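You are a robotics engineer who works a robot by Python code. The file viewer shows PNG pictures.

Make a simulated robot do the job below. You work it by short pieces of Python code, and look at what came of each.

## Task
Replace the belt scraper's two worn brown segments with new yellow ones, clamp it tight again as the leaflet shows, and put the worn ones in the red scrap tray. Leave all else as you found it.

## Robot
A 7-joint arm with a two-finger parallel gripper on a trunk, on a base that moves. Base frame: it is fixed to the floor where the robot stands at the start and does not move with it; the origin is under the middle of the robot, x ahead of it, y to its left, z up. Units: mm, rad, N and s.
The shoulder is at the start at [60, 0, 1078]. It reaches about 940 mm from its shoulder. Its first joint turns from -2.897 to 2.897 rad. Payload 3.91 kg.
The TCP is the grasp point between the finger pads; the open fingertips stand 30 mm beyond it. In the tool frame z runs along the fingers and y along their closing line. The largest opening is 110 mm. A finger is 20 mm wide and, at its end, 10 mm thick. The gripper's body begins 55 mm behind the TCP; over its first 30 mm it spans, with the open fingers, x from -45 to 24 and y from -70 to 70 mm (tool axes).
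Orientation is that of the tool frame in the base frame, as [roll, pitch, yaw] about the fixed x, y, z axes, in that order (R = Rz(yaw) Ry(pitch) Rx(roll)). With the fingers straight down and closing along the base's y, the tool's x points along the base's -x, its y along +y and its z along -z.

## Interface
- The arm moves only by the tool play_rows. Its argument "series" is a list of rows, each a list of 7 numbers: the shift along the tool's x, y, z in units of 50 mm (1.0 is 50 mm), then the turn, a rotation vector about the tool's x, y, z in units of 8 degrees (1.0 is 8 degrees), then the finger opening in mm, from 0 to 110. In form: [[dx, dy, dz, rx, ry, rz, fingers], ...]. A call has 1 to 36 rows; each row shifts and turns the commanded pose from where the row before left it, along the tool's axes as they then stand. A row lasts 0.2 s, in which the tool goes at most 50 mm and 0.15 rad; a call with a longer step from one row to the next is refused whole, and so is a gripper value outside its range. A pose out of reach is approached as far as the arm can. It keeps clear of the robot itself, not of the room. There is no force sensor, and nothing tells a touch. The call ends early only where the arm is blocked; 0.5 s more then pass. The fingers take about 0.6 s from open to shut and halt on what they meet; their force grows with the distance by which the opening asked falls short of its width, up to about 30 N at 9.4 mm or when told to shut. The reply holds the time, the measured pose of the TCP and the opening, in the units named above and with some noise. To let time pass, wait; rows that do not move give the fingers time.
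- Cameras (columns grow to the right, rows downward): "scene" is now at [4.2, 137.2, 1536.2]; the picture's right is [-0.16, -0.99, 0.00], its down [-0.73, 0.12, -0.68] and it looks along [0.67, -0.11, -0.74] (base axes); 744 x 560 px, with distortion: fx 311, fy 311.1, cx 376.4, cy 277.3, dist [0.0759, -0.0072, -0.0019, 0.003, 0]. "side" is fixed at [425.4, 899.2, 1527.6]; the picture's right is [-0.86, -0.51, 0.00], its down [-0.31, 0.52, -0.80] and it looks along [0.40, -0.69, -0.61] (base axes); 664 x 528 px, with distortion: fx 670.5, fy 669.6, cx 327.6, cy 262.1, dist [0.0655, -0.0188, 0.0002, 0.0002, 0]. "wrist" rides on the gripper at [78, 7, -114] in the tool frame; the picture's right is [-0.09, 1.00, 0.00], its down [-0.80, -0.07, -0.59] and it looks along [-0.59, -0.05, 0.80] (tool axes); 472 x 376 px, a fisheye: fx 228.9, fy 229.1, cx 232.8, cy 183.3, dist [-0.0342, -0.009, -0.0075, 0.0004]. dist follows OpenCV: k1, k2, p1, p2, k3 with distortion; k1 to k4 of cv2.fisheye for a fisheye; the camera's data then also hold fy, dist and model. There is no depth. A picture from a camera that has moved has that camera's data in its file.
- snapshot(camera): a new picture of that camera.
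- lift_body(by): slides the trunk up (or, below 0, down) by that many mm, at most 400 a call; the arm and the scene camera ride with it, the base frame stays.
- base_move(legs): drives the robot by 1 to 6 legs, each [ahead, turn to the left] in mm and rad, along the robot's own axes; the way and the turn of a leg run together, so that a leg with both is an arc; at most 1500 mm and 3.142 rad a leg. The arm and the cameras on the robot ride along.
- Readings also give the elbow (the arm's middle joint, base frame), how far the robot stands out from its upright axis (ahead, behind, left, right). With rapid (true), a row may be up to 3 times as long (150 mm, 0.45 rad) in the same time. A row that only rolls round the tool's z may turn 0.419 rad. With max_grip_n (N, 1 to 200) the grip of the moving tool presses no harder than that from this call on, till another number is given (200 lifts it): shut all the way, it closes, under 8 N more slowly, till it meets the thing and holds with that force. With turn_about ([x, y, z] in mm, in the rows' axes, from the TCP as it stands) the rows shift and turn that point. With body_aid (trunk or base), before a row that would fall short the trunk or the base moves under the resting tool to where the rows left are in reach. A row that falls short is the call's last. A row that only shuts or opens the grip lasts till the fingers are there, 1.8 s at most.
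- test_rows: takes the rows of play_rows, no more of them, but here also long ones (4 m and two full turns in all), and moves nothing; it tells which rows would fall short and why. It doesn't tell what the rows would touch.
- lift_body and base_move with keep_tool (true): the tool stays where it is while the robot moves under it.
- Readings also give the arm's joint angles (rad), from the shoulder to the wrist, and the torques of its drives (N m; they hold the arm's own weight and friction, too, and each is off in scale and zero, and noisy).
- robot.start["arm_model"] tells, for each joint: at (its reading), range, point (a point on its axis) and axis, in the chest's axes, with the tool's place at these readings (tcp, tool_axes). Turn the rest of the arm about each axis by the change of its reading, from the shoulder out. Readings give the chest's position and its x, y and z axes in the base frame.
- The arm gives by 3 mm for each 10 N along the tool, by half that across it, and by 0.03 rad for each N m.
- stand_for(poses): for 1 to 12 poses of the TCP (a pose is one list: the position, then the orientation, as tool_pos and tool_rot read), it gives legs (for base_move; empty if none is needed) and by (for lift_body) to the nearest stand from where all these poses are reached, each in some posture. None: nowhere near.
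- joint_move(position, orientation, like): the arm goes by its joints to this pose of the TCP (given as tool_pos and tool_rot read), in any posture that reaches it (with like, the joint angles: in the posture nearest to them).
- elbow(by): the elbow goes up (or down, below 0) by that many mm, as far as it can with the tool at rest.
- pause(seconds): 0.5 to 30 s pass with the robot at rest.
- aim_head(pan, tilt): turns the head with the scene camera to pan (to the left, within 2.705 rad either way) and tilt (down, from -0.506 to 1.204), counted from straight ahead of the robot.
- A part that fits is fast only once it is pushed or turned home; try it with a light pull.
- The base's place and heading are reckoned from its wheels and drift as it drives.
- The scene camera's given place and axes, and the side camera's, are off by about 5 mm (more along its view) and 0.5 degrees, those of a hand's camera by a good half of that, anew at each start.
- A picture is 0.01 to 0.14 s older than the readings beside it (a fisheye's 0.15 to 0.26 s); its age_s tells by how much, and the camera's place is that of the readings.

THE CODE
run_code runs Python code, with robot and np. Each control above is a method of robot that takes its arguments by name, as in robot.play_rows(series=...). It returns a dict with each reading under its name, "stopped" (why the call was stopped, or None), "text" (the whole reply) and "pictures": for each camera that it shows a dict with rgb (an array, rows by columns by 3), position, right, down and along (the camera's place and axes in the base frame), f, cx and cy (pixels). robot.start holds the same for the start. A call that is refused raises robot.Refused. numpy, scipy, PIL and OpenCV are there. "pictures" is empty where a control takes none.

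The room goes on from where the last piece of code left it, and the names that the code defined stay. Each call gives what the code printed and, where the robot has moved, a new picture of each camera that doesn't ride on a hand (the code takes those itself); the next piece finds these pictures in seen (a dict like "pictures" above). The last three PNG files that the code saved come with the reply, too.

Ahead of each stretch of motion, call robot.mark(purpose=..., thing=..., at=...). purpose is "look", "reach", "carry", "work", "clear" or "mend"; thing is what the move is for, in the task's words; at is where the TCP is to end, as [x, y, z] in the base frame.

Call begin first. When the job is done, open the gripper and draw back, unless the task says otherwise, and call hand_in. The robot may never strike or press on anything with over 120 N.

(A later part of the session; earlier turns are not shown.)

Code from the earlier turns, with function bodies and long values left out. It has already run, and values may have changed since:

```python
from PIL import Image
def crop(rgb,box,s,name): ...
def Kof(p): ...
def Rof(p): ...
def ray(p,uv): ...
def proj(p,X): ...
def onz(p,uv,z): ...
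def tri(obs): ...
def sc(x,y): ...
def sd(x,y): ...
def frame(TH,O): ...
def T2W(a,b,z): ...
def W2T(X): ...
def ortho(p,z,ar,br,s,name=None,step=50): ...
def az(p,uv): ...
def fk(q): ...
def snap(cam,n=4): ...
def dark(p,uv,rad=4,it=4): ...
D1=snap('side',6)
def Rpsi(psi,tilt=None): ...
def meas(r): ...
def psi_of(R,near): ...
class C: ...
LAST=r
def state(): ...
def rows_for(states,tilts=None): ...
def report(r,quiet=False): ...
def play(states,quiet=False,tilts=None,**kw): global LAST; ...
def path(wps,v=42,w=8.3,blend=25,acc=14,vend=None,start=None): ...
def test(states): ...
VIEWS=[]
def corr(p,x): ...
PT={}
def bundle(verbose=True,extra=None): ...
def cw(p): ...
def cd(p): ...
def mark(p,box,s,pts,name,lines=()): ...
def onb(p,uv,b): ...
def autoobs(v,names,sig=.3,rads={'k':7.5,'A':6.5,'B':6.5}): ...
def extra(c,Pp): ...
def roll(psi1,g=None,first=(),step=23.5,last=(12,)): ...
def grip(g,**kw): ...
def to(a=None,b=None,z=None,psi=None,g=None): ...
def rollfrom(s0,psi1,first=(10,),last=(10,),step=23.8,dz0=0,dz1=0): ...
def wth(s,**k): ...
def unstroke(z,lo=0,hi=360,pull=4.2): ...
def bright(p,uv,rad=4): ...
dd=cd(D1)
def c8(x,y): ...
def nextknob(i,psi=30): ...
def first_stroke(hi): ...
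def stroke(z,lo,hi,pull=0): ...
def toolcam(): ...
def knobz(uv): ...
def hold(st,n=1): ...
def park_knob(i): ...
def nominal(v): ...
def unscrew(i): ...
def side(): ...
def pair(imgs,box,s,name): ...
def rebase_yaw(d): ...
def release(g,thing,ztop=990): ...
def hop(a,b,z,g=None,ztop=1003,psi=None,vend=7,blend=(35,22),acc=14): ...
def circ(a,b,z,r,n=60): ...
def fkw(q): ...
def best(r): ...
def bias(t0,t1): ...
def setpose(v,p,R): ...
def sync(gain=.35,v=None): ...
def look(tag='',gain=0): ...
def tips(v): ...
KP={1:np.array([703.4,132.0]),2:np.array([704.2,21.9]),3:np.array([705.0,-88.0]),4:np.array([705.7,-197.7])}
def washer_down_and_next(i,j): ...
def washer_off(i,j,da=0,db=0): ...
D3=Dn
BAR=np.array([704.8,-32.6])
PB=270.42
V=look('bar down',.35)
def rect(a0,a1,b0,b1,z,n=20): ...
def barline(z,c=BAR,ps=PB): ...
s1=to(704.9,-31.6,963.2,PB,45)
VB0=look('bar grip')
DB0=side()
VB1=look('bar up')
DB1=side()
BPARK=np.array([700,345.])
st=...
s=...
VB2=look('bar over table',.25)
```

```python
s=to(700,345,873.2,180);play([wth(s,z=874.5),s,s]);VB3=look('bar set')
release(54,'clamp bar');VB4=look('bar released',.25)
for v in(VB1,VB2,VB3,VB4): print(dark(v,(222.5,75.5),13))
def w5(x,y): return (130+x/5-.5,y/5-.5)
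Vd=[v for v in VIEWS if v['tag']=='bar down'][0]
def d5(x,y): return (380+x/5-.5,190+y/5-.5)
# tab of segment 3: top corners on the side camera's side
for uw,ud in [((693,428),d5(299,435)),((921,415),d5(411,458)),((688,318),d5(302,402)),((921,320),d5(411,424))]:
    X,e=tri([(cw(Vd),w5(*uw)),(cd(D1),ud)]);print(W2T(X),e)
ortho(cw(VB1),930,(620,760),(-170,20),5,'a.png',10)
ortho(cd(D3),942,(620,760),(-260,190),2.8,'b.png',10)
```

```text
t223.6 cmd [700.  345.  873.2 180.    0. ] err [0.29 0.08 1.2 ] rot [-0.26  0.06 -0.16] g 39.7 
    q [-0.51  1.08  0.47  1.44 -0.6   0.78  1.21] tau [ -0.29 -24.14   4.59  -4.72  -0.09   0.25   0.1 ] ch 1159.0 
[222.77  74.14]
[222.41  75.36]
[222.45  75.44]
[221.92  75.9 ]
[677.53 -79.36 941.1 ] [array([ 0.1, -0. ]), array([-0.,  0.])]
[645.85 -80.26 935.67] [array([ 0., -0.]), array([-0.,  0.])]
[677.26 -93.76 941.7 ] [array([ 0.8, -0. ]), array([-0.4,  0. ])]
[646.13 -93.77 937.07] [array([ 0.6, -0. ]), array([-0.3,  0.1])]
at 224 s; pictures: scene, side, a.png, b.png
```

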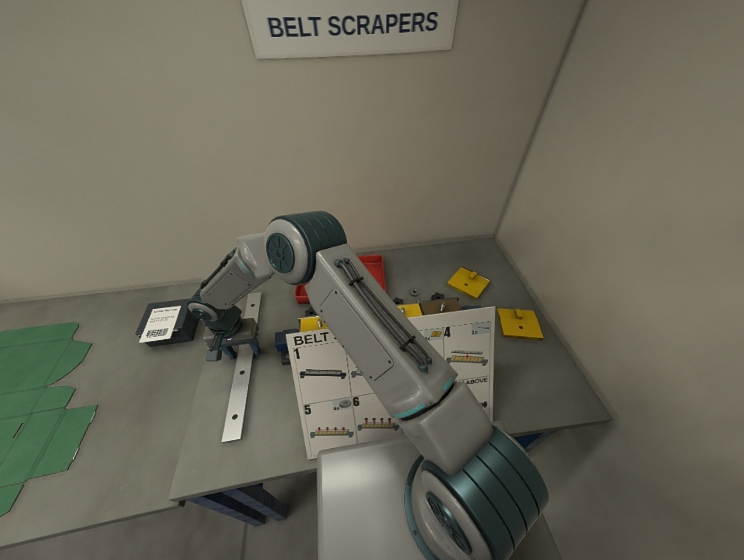

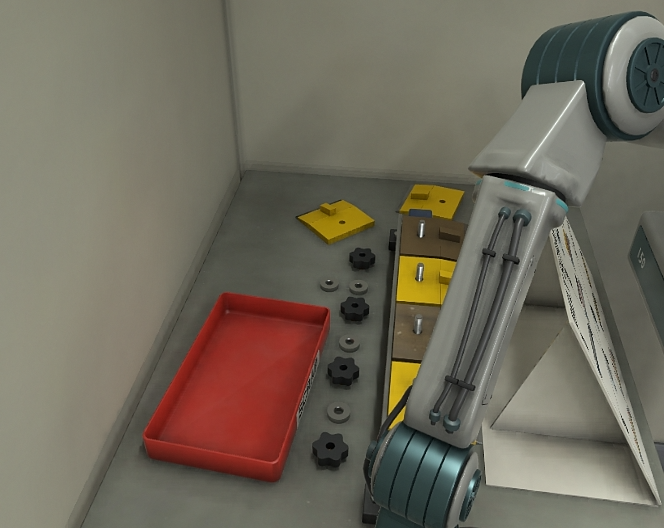

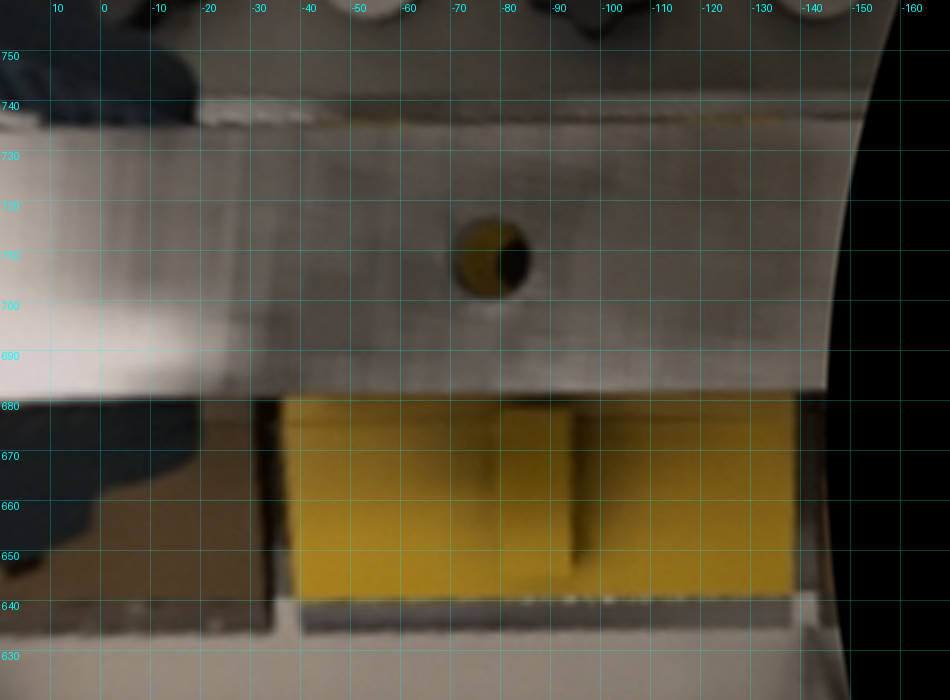

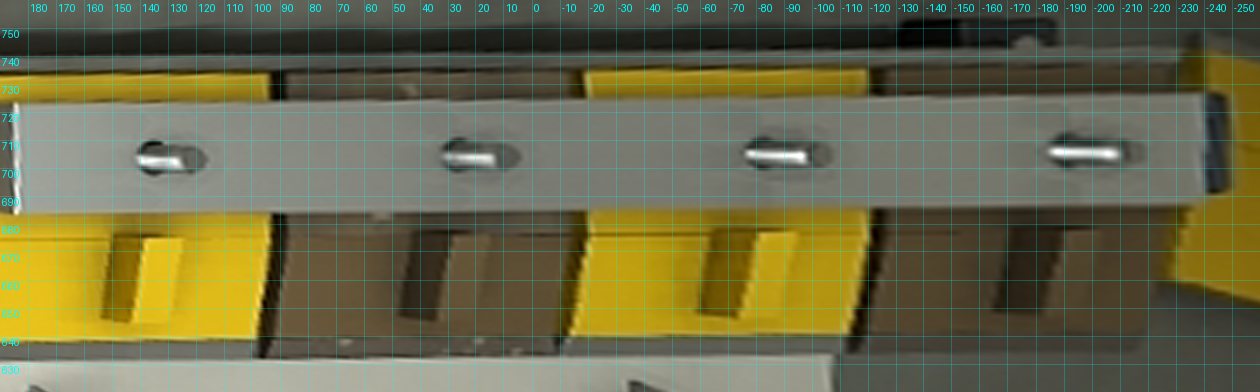

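```python
PS=0.42;uS=np.array([np.cos(np.radians(PS)),np.sin(np.radians(PS))])
TAB={i:KP[i]+np.array([0,.6])-38*uS for i in(2,4)};print(TAB)
robot.mark(purpose='reach',thing='worn segment (left)',at=list(T2W(*TAB[2],962)))
s=state()
st=path([[s[0],s[1],935,180,54],[s[0]+5,s[1]-25,1015,145,45],[700,110,1015,45,32],[*TAB[2],1005,PS,30],[*TAB[2],966,PS,30]],blend=[20,40,40,20],vend=7);print(len(st));test(st)
play(hold(st));V=look('s2 down',.35);print(state(),W2T(LAST['elbow']))
def tabline(c,ps,z0):
    u=np.array([np.cos(np.radians(ps)),np.sin(np.radians(ps))]);w=np.array([-u[1],u[0]])
    return np.array([T2W(*(c+u*x+w*y),z0+dz) for x,y,dz in[(-27.6,7,12),(-27.6,-7,12),(-59,-7,7),(-59,7,7),(-27.6,7,12)]])
mark(cw(V),(110,40,360,220),4.5,tips(V),'a.png',[tabline(KP[2],PS,929.4),circ(*KP[2],929.4,6),circ(*KP[2],954,4.5)])
```

```text
{2: array([666.2 ,  22.22]), 4: array([ 667.7 , -197.38])}
28
every row is in reach
t230.3 cmd [666.2   22.22 966.     0.42  30.  ] err [-0.97  0.8  -0.8 ] rot [-0.26 -0.17 -0.27] g 30.2 
    q [-0.81  0.6  -0.65  2.22  0.71  0.54  2.76] tau [ -1.41 -15.14  -1.91  -4.03  -0.19   0.05   0.05] ch 1159.0 
[665.94  22.21 965.87   0.35  30.  ] [ 466.43   77.83 1457.1 ]
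at 230 s; pictures: scene, side, a.png
```

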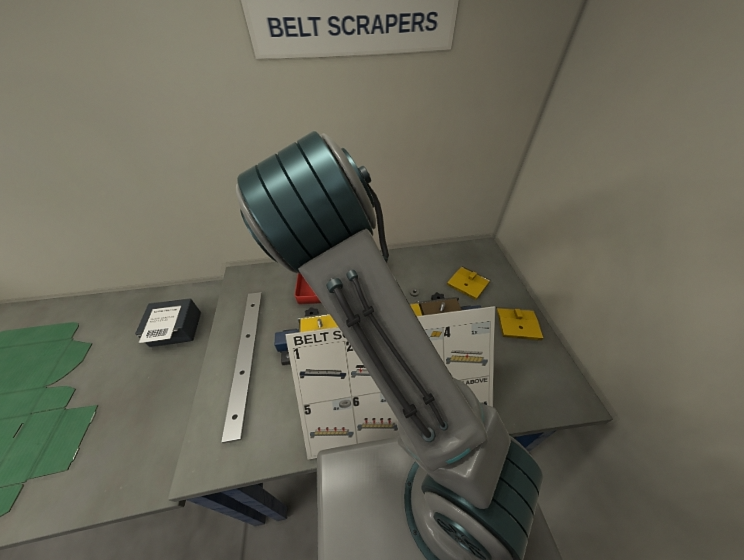

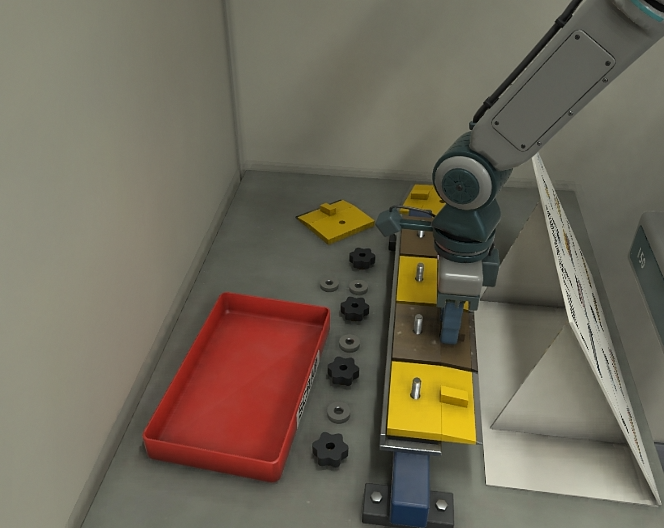

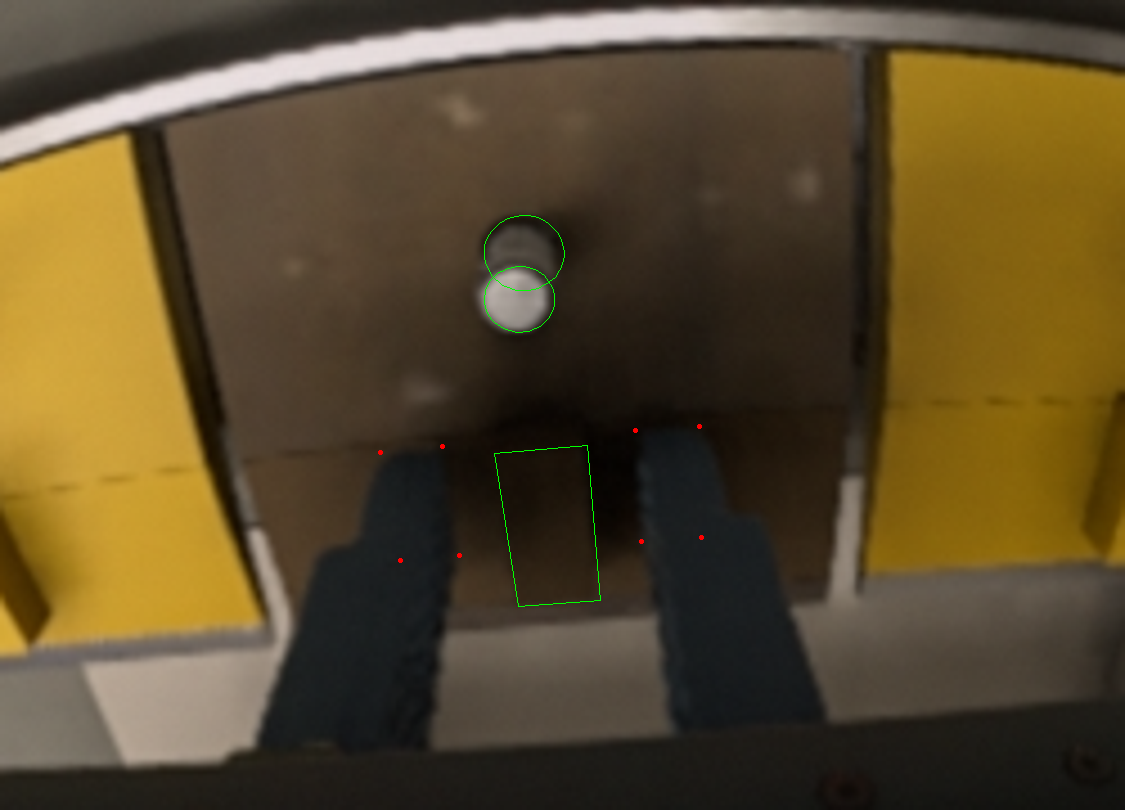

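```python
VS2=V
ZS=962.3
s1=to(666.3,22.4,ZS,PS,22);play([s1,wth(s1,g=0),wth(s1,g=0)]);VS2g=look('s2 grip')
assert 10<LAST['gripper_width']<16
robot.mark(purpose='carry',thing='worn segment (left)',at=list(T2W(917,107,887)))
s=state();play([wth(s,z=s[2]+d) for d in(2,6,12,20,30,40,48,52)]);V=look('s2 up');Dn=side()
a=mark(cw(VS2g),(110,40,360,220),3,[],None);b=mark(cw(V),(110,40,360,220),3,[],None)
o=Image.new('RGB',(1500,540));o.paste(a,(0,0));o.paste(b,(750,0));o.save('a.png')
crop(Dn['rgb'],(370,240,500,400),6,'b.png')
```

```text
t231.2 cmd [666.3   22.4  962.3    0.42   0.  ] err [0.1  0.57 2.1 ] rot [-0.32 -0.29 -0.16] g 13.4 
    q [-0.81  0.6  -0.64  2.22  0.72  0.53  2.75] tau [ -1.16 -12.95  -1.96  -3.37  -0.16   0.01   0.09] ch 1159.0 
t233.2 cmd [ 666.3    22.4  1014.3     0.42    0.  ] err [-1.06 -0.14  1.9 ] rot [-0.32 -0.17 -0.33] g 13.4 
    q [-0.96  0.52 -0.83  2.21  0.63  0.67  2.83] tau [ -1.08 -13.77  -2.78  -5.21  -0.24   0.19   0.08] ch 1159.3
at 233 s; pictures: scene, side, a.png, b.png
```

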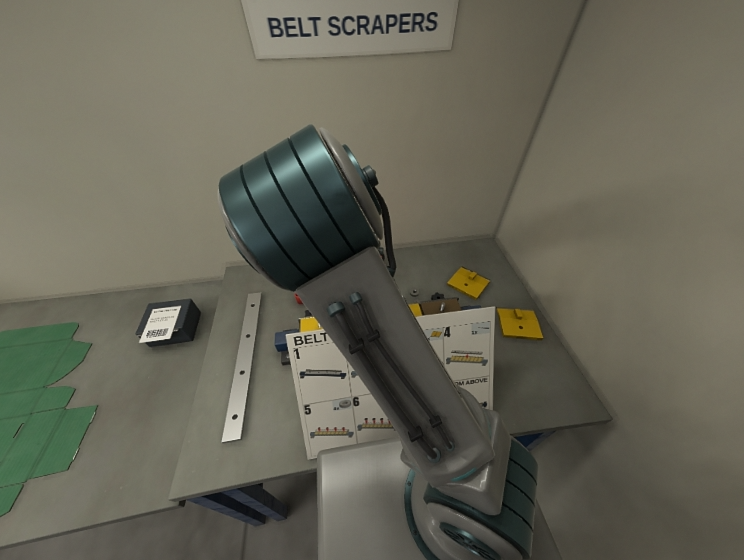

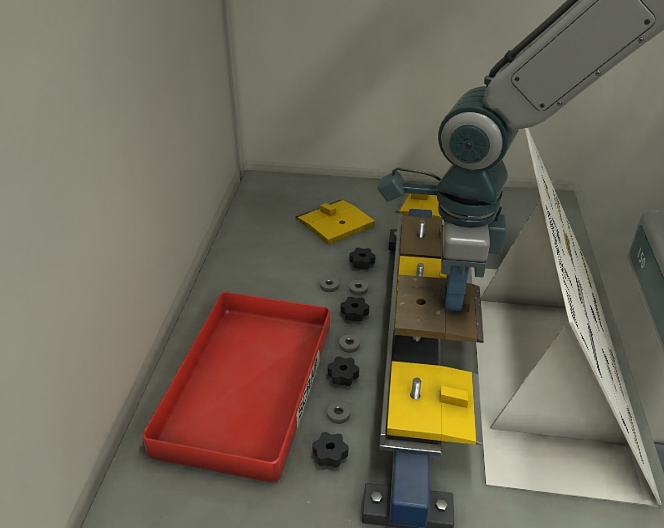

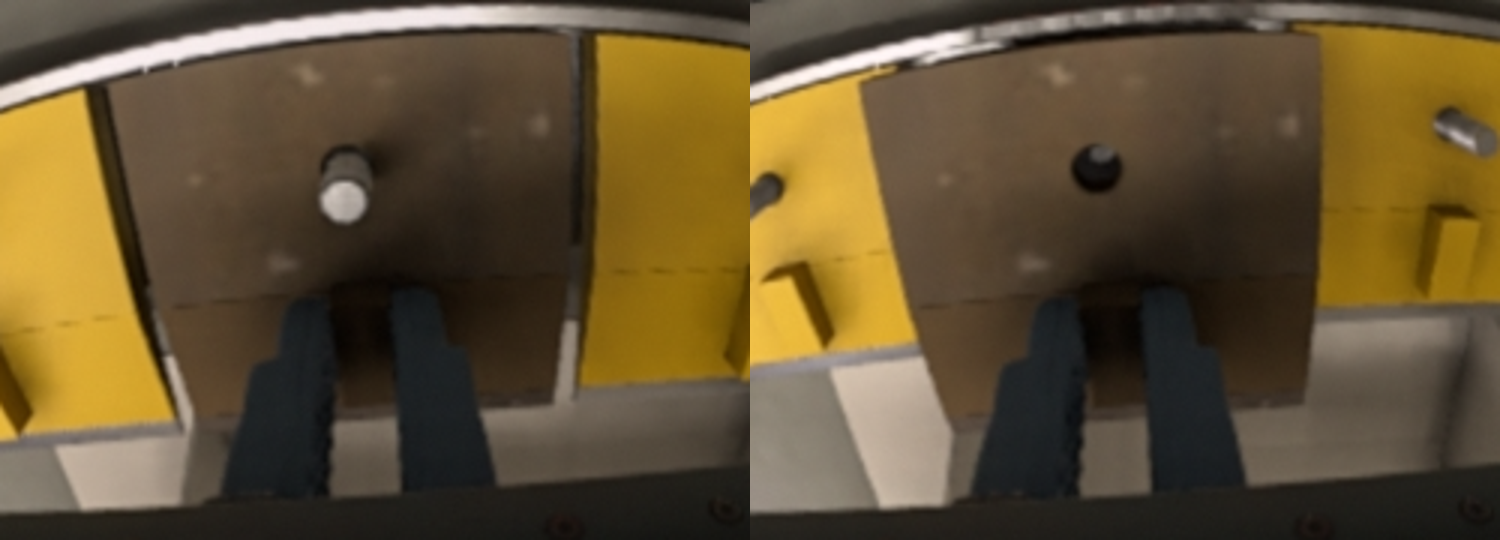

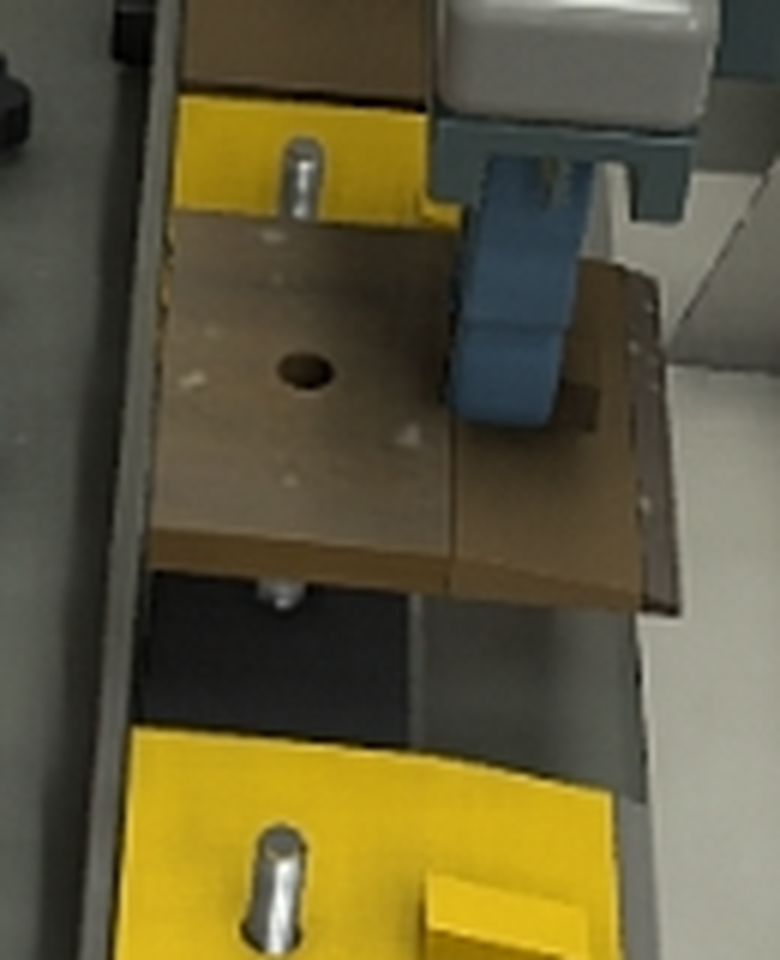

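```python
T1=np.array([917.3,106.6]);T2=np.array([904.3,-16.4]);PTr=84.2
st=path([[760,55,1018,28,0],[*T1,985,PTr-4,0],[*T1,945,PTr,0],[*T1,892,PTr,0]],blend=[40,35,10],acc=12,vend=7);print(len(st));test(st)
play(hold(st));V=look('tray 1',.25);print(W2T(LAST['elbow']))
mark(cw(V),(0,0,472,376),2,[],'a.png');Dn=side();crop(Dn['rgb'],(380,280,490,390),8,'b.png')
```

```text
17
every row is in reach
t237.0 cmd [917.3 106.6 892.   84.2   0. ] err [0.2  0.21 1.8 ] rot [ 0.14 -0.34 -0.12] g 13.4 
    q [-0.47  1.16 -0.36  1.11  0.41  0.93  1.74] tau [ -0.98 -26.94  -2.37  -6.85  -0.05   0.15   0.1 ] ch 1159.3 
[ 616.48   71.15 1276.5 ]
at 237 s; pictures: scene, side, a.png, b.png
```

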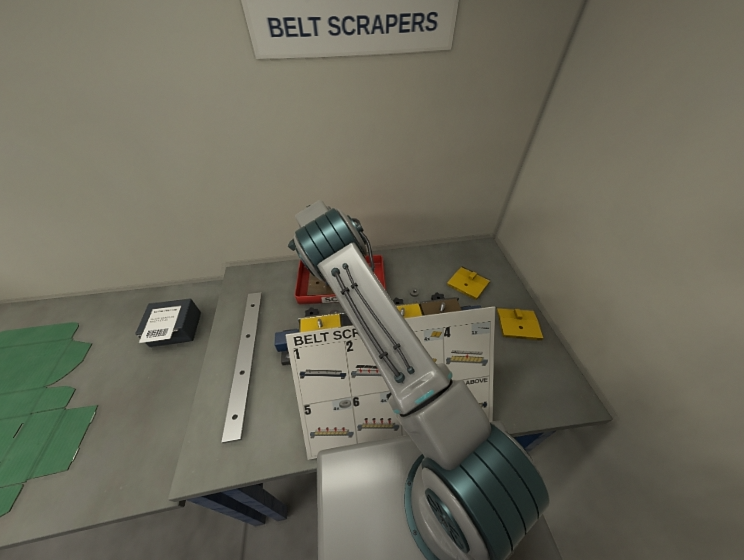

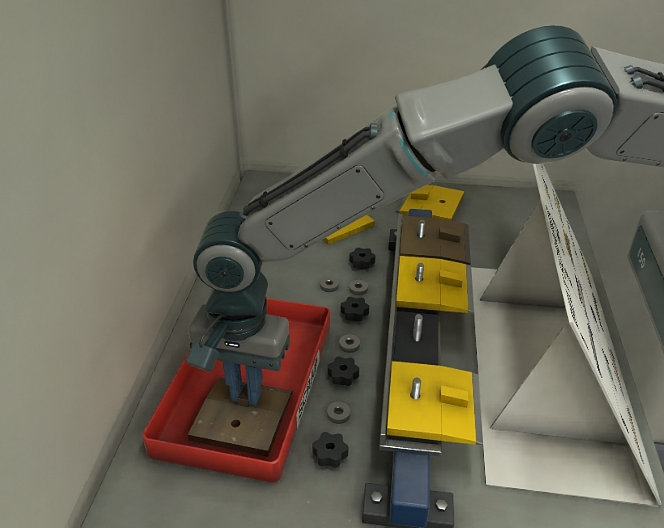

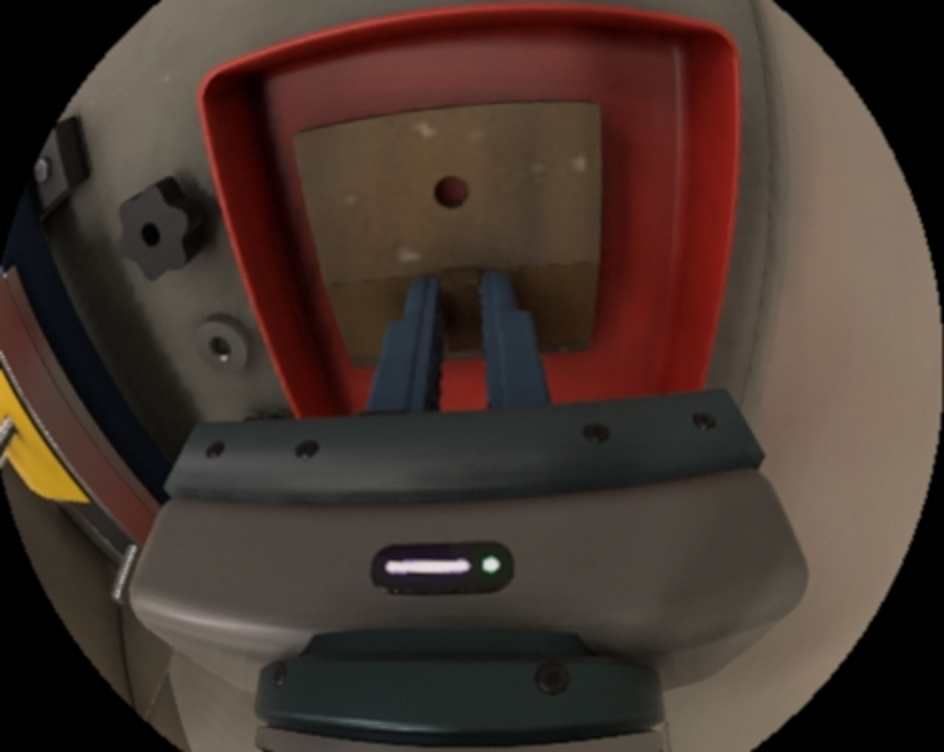

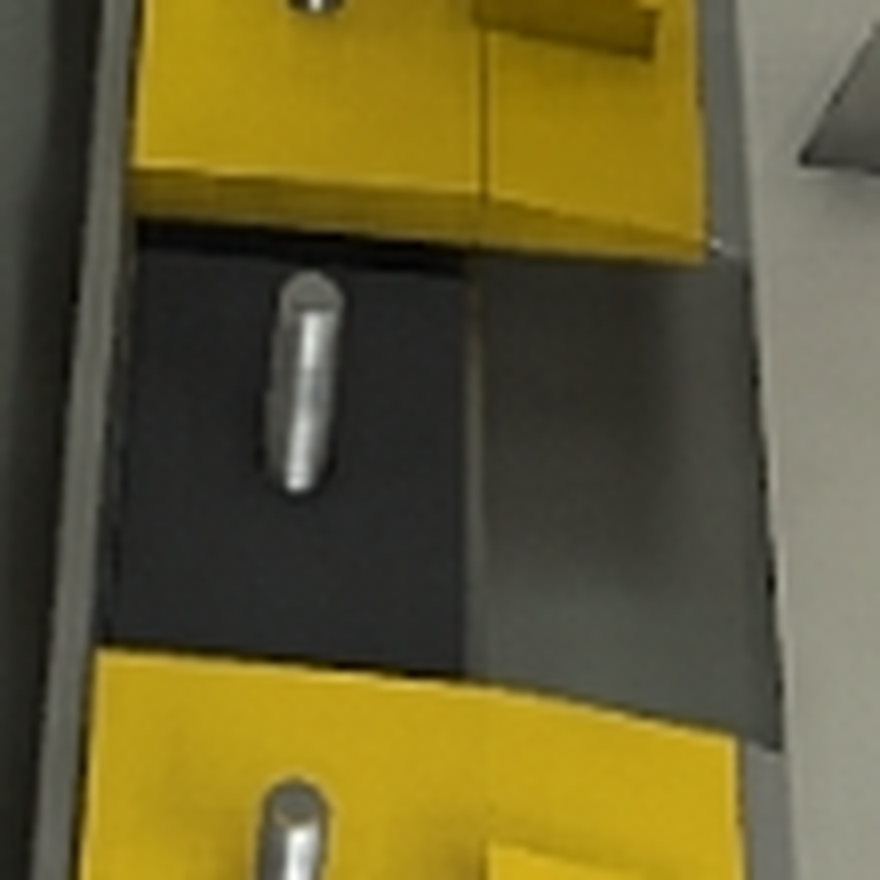

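```python
sync(.6);print(state())
s=to(z=887.5);play([wth(s,z=890),s,s]);release(30,'worn segment (left)');V=look('tray rel',.3)
def vw(tag): return [v for v in VIEWS if v['tag']==tag][-1]
def rear(p,u1,u2,z=847.8):
    A,B_=W2T(onz(p,np.array(u1)/2.5-.3,z)),W2T(onz(p,np.array(u2)/2.5-.3,z));d=B_-A
    print(A,B_,'len',np.linalg.norm(d),'dir',np.degrees(np.arctan2(d[1],d[0]))%180,'mid',(A+B_)/2)
rear(cw(vw('k4 over park')),(733,135),(920,362));rear(cw(VIEWS[1]),(836,74),(873,249));rear(cw(VIEWS[0]),(524,346),(608,412))
rear(cw(VIEWS[6]),(905,366),(1017,401));rear(cw(VIEWS[0]),(351,192),(472,199))
ortho(cw(vw('k4 over park')),847.8,(770,940),(-440,-270),4.5,'a.png',10)
ortho(cw(VIEWS[0]),847.8,(600,770),(-530,-360),4.5,'b.png',10);print(W2T(PT['A']),W2T(PT['B']))
```

```text
[917.28 106.5  892.44  84.14   0.  ]
t238.2 cmd [917.28 106.5  887.5   84.14   0.  ] err [0.89 0.89 3.8 ] rot [ 0.14 -0.34 -0.05] g 13.4 
    q [-0.46  1.17 -0.36  1.11  0.41  0.93  1.74] tau [ -0.68 -23.16  -1.42  -5.97   0.03   0.1    0.09] ch 1159.3 
[ 862.78 -273.7   847.8 ] [ 787.45 -346.91  847.8 ] len 105.04764081982995 dir 44.18414243227329 mid [ 825.12 -310.31  847.8 ]
[ 861.49 -273.39  847.8 ] [ 786.44 -346.45  847.8 ] len 104.73642156731673 dir 44.23153551636355 mid [ 823.97 -309.92  847.8 ]
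[ 786.1  -345.09  847.8 ] [ 860.59 -275.85  847.8 ] len 101.6953249682227 dir 42.91325888169024 mid [ 823.35 -310.47  847.8 ]
[ 646.73 -372.1   847.8 ] [ 620.69 -474.24  847.8 ] len 105.41206729219854 dir 75.69408608561238 mid [ 633.71 -423.17  847.8 ]
[ 624.02 -472.26  847.8 ] [ 649.7  -370.57  847.8 ] len 104.87652855104494 dir 75.8258707371388 mid [ 636.86 -421.41  847.8 ]
[ 664.8  -428.65  847.87] [ 844.82 -332.68  847.69]
at 239 s; pictures: scene, side, a.png, b.png
```

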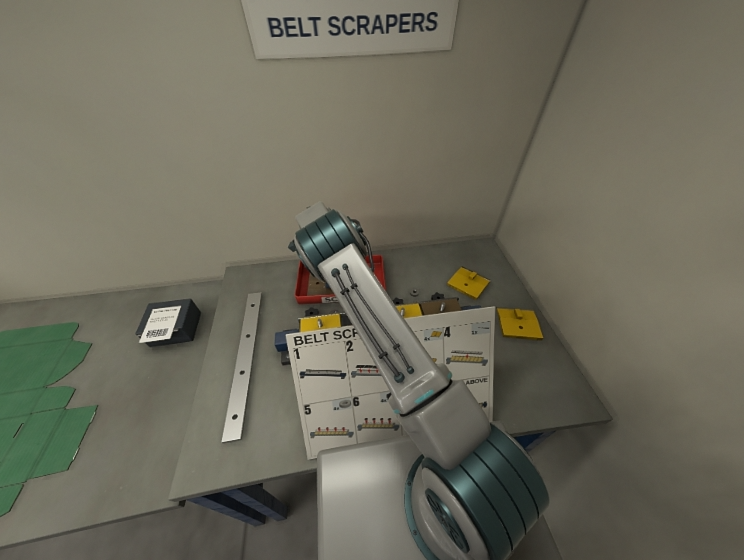

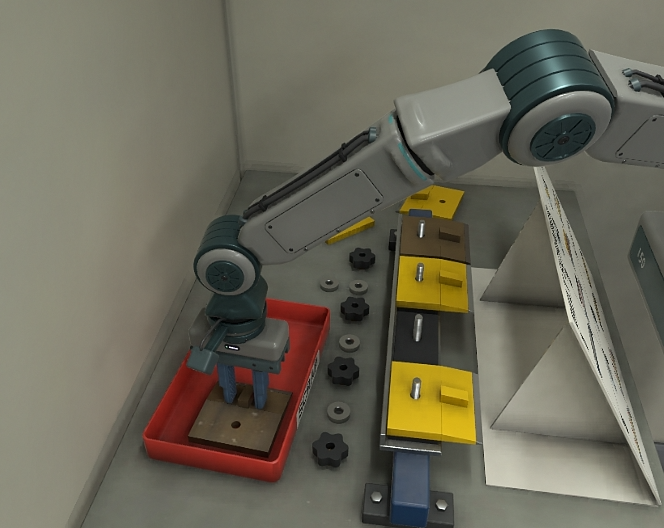

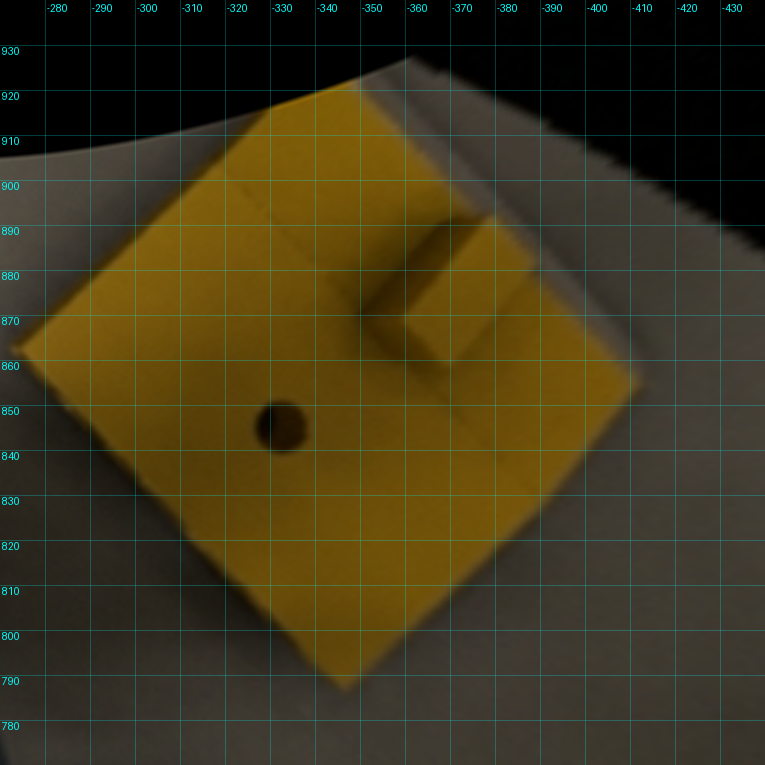

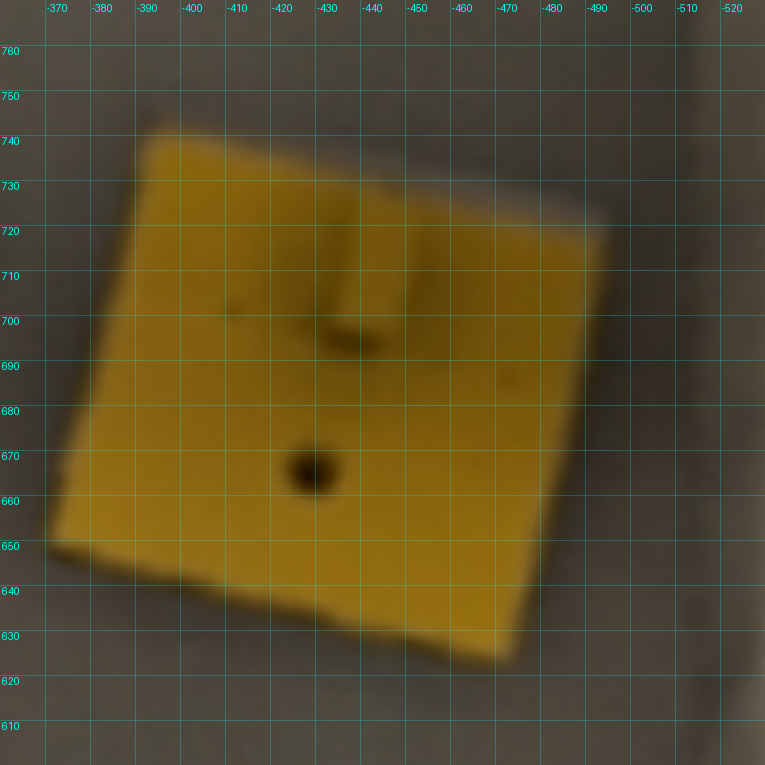

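```python
def uvec(ps): return np.array([np.cos(np.radians(ps)),np.sin(np.radians(ps))])
for z in(851,):
    rear(cw(vw('k4 over park')),(733,135),(920,362),z);rear(cw(VIEWS[1]),(836,74),(873,249),z);rear(cw(VIEWS[0]),(524,346),(608,412),z)
    rear(cw(VIEWS[6]),(905,366),(1017,401),z);rear(cw(VIEWS[0]),(351,192),(472,199),z)
GB=np.array([871.3,-358.8]);PBs=134.2
robot.mark(purpose='reach',thing='new yellow segment (rear)',at=list(T2W(*GB,884)))
s=state()
st=path([[s[0],s[1],955,s[3],30],[*GB,950,PBs,30],[*GB,896,PBs,30]],blend=[30,30],vend=7);print(len(st));test(st)
play(hold(st));V=look('B hover',.4);print(state(),W2T(LAST['elbow']))
def segline(c,ps,z):
    u=uvec(ps);w=np.array([-u[1],u[0]]);cs=[(30,52,0),(30,-52,0),(-27.6,-52,0),(-72,-52,-8),(-72,52,-8),(-27.6,52,0),(30,52,0)]
    return np.array([T2W(*(c+u*p[0]+w*p[1]),z+p[2]) for a,b in zip(cs[:-1],cs[1:]) for p in np.linspace(a,b,12)])
HB=GB+38*uvec(PBs)
mark(cw(V),(110,20,360,220),4.5,tips(V),'a.png',[tabline(HB,PBs,851),circ(*HB,851,6),segline(HB,PBs,851)])
```

```text
[ 863.01 -272.88  851.  ] [ 789.17 -344.65  851.  ] len 102.97151136089789 dir 44.18414243227326 mid [ 826.09 -308.77  851.  ]
[ 860.58 -272.23  851.  ] [ 786.35 -344.5   851.  ] len 103.59611532890995 dir 44.231535516363635 mid [ 823.47 -308.36  851.  ]
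[ 784.65 -344.62  851.  ] [ 858.61 -275.86  851.  ] len 100.981766726321 dir 42.91325888169024 mid [ 821.63 -310.24  851.  ]
[ 648.48 -369.96  851.  ] [ 622.76 -470.79  851.  ] len 104.05890090390206 dir 75.69408608561235 mid [ 635.62 -420.38  851.  ]
[ 623.71 -470.89  851.  ] [ 649.21 -369.92  851.  ] len 104.14064898772165 dir 75.82587073713881 mid [ 636.46 -420.4   851.  ]
18
every row is in reach
t242.8 cmd [ 871.3 -358.8  896.   134.2   30. ] err [ 0.09 -0.89  1.  ] rot [ 0.22 -0.15  0.08] g 30.2 
    q [ 0.37  1.1  -0.15  1.18  0.18  0.88  0.25] tau [ -0.28 -25.76  -0.21  -6.96  -0.09   0.15   0.  ] ch 1159.3 
[ 871.3  -358.96  896.16  134.22   30.  ] [ 617.3  -213.63 1297.4 ]
at 243 s; pictures: scene, side, a.png
```

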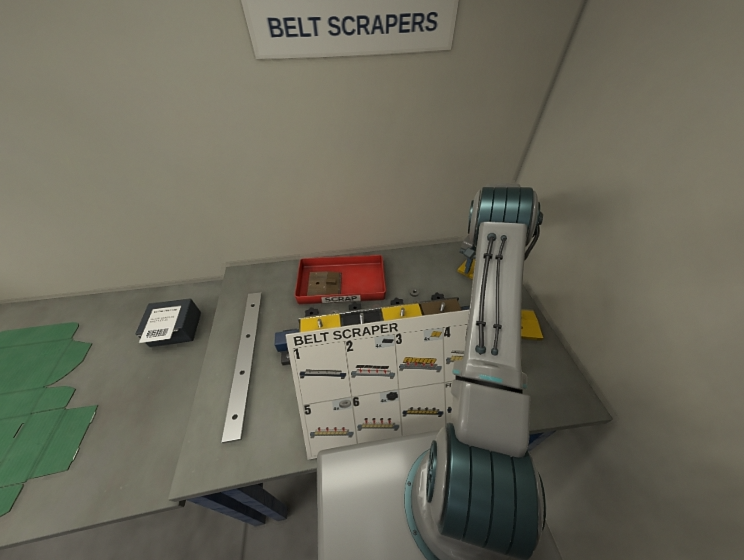

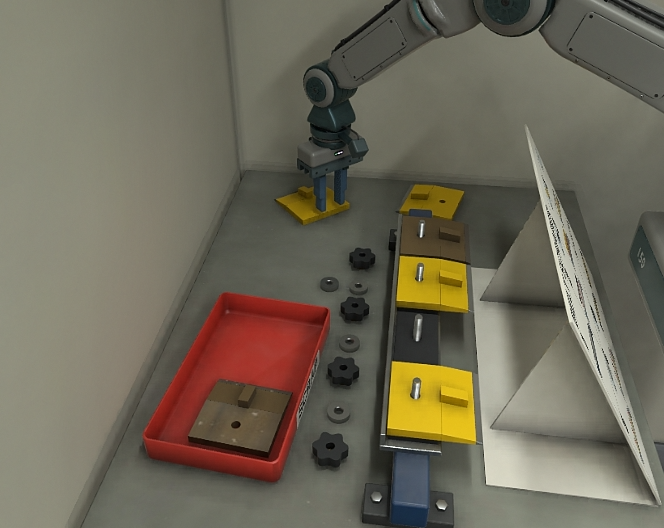

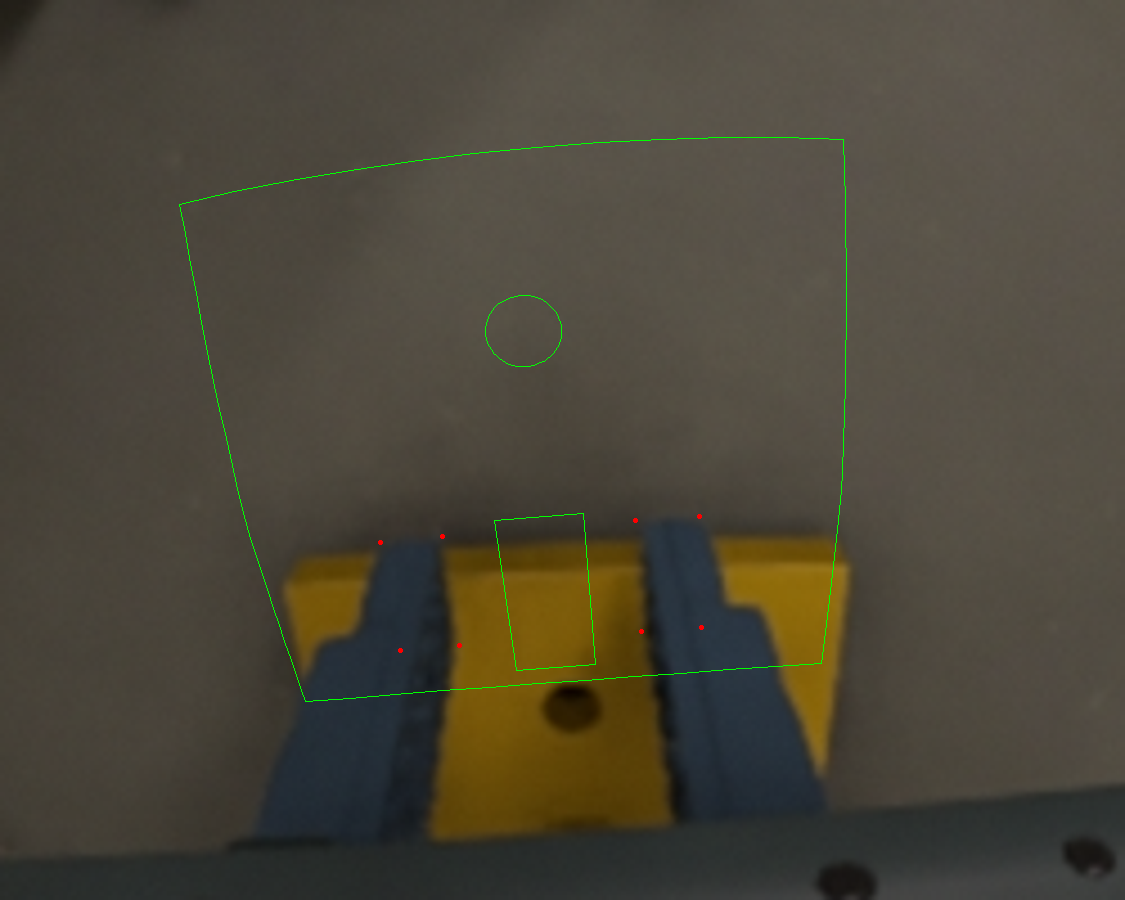

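```python
Dn=snap('side',3);pair([D3['rgb'],Dn['rgb']],(260,170,400,330),5,'a.png')
u=dark(V,(237,177),9);print(u,W2T(onz(cw(V),u,851)),W2T(onz(cw(V),u,848)))
def w45(x,y): return (np.array([110+x/4.5-.5,20+y/4.5-.5])+.3)*2.5
rear(cw(V),w45(285,586),w45(850,565),851)
mark(cw(V),(0,0,472,376),2.2,[],'b.png')
ortho(cd(Dn),851,(760,1080),(-560,-240),2.5,'c.png',20)
```

```text
[236.97 176.44] [ 896.96 -381.96  851.  ] [ 898.33 -383.52  848.  ]
[ 839.65 -394.37  851.  ] [ 915.67 -326.76  851.  ] len 101.73462434972001 dir 41.65281390630662 mid [ 877.66 -360.57  851.  ]
at 243 s; pictures: a.png, b.png, c.png
```

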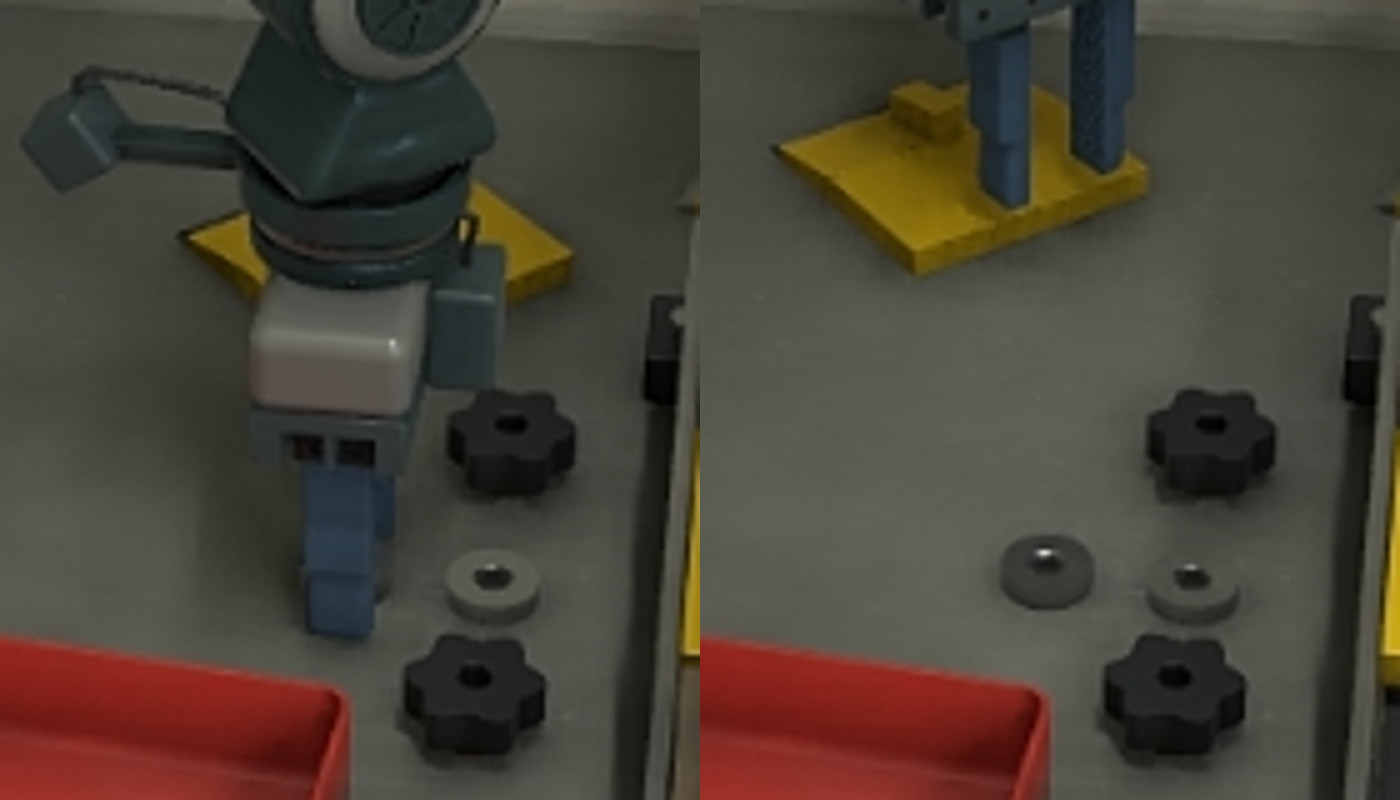

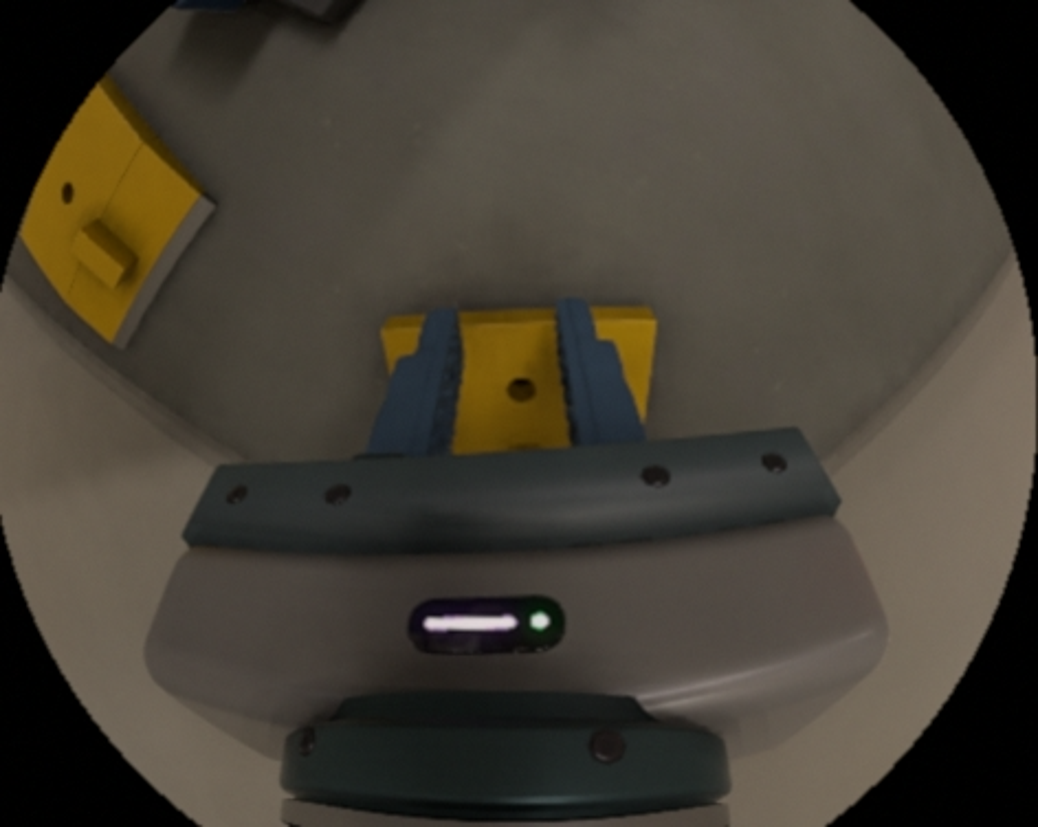

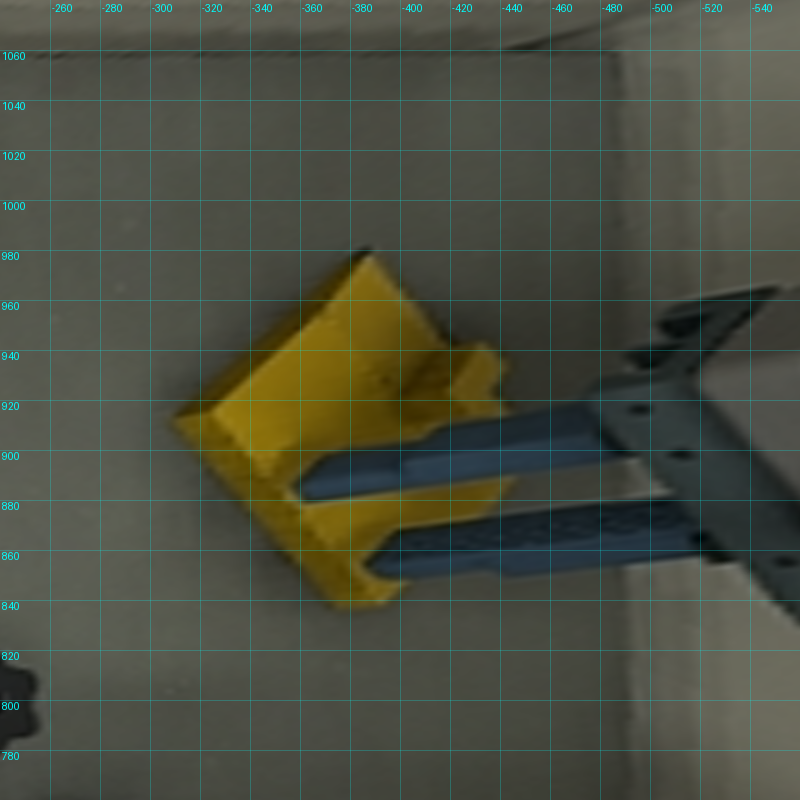

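```python
PBs=131.7;HB=np.array([897.3,-382.4]);GB=HB-37*uvec(PBs);print(GB)
st=path([[*((GB+state()[:2])/2),906,133,30],[*GB,900,PBs,30]],blend=25,acc=10,vend=7)
test(np.vstack([st,[[*GB,883,PBs,30]]]))
robot.mark(purpose='reach',thing='new yellow segment (rear)',at=list(T2W(*GB,884)))
play(hold(st));V=look('B hover2',.4);print(state(),W2T(LAST['elbow']))
mark(cw(V),(110,20,360,220),4.5,tips(V),'a.png',[tabline(HB,PBs,851),circ(*HB,851,6),segline(HB,PBs,851)])
```

```text
[ 921.91 -410.03]
every row is in reach
t244.3 cmd [ 921.91 -410.03  900.    131.7    30.  ] err [-1.78 -1.69  0.7 ] rot [ 0.09 -0.27 -0.23] g 30.2 
    q [ 0.43  1.33 -0.16  0.65  0.18  1.16  0.31] tau [ -0.88 -28.56   0.06  -7.53  -0.02   0.11   0.01] ch 1159.3 
[ 921.54 -410.56  900.38  131.66   30.  ] [ 627.03 -244.65 1211.  ]
at 244 s; pictures: scene, side, a.png
```

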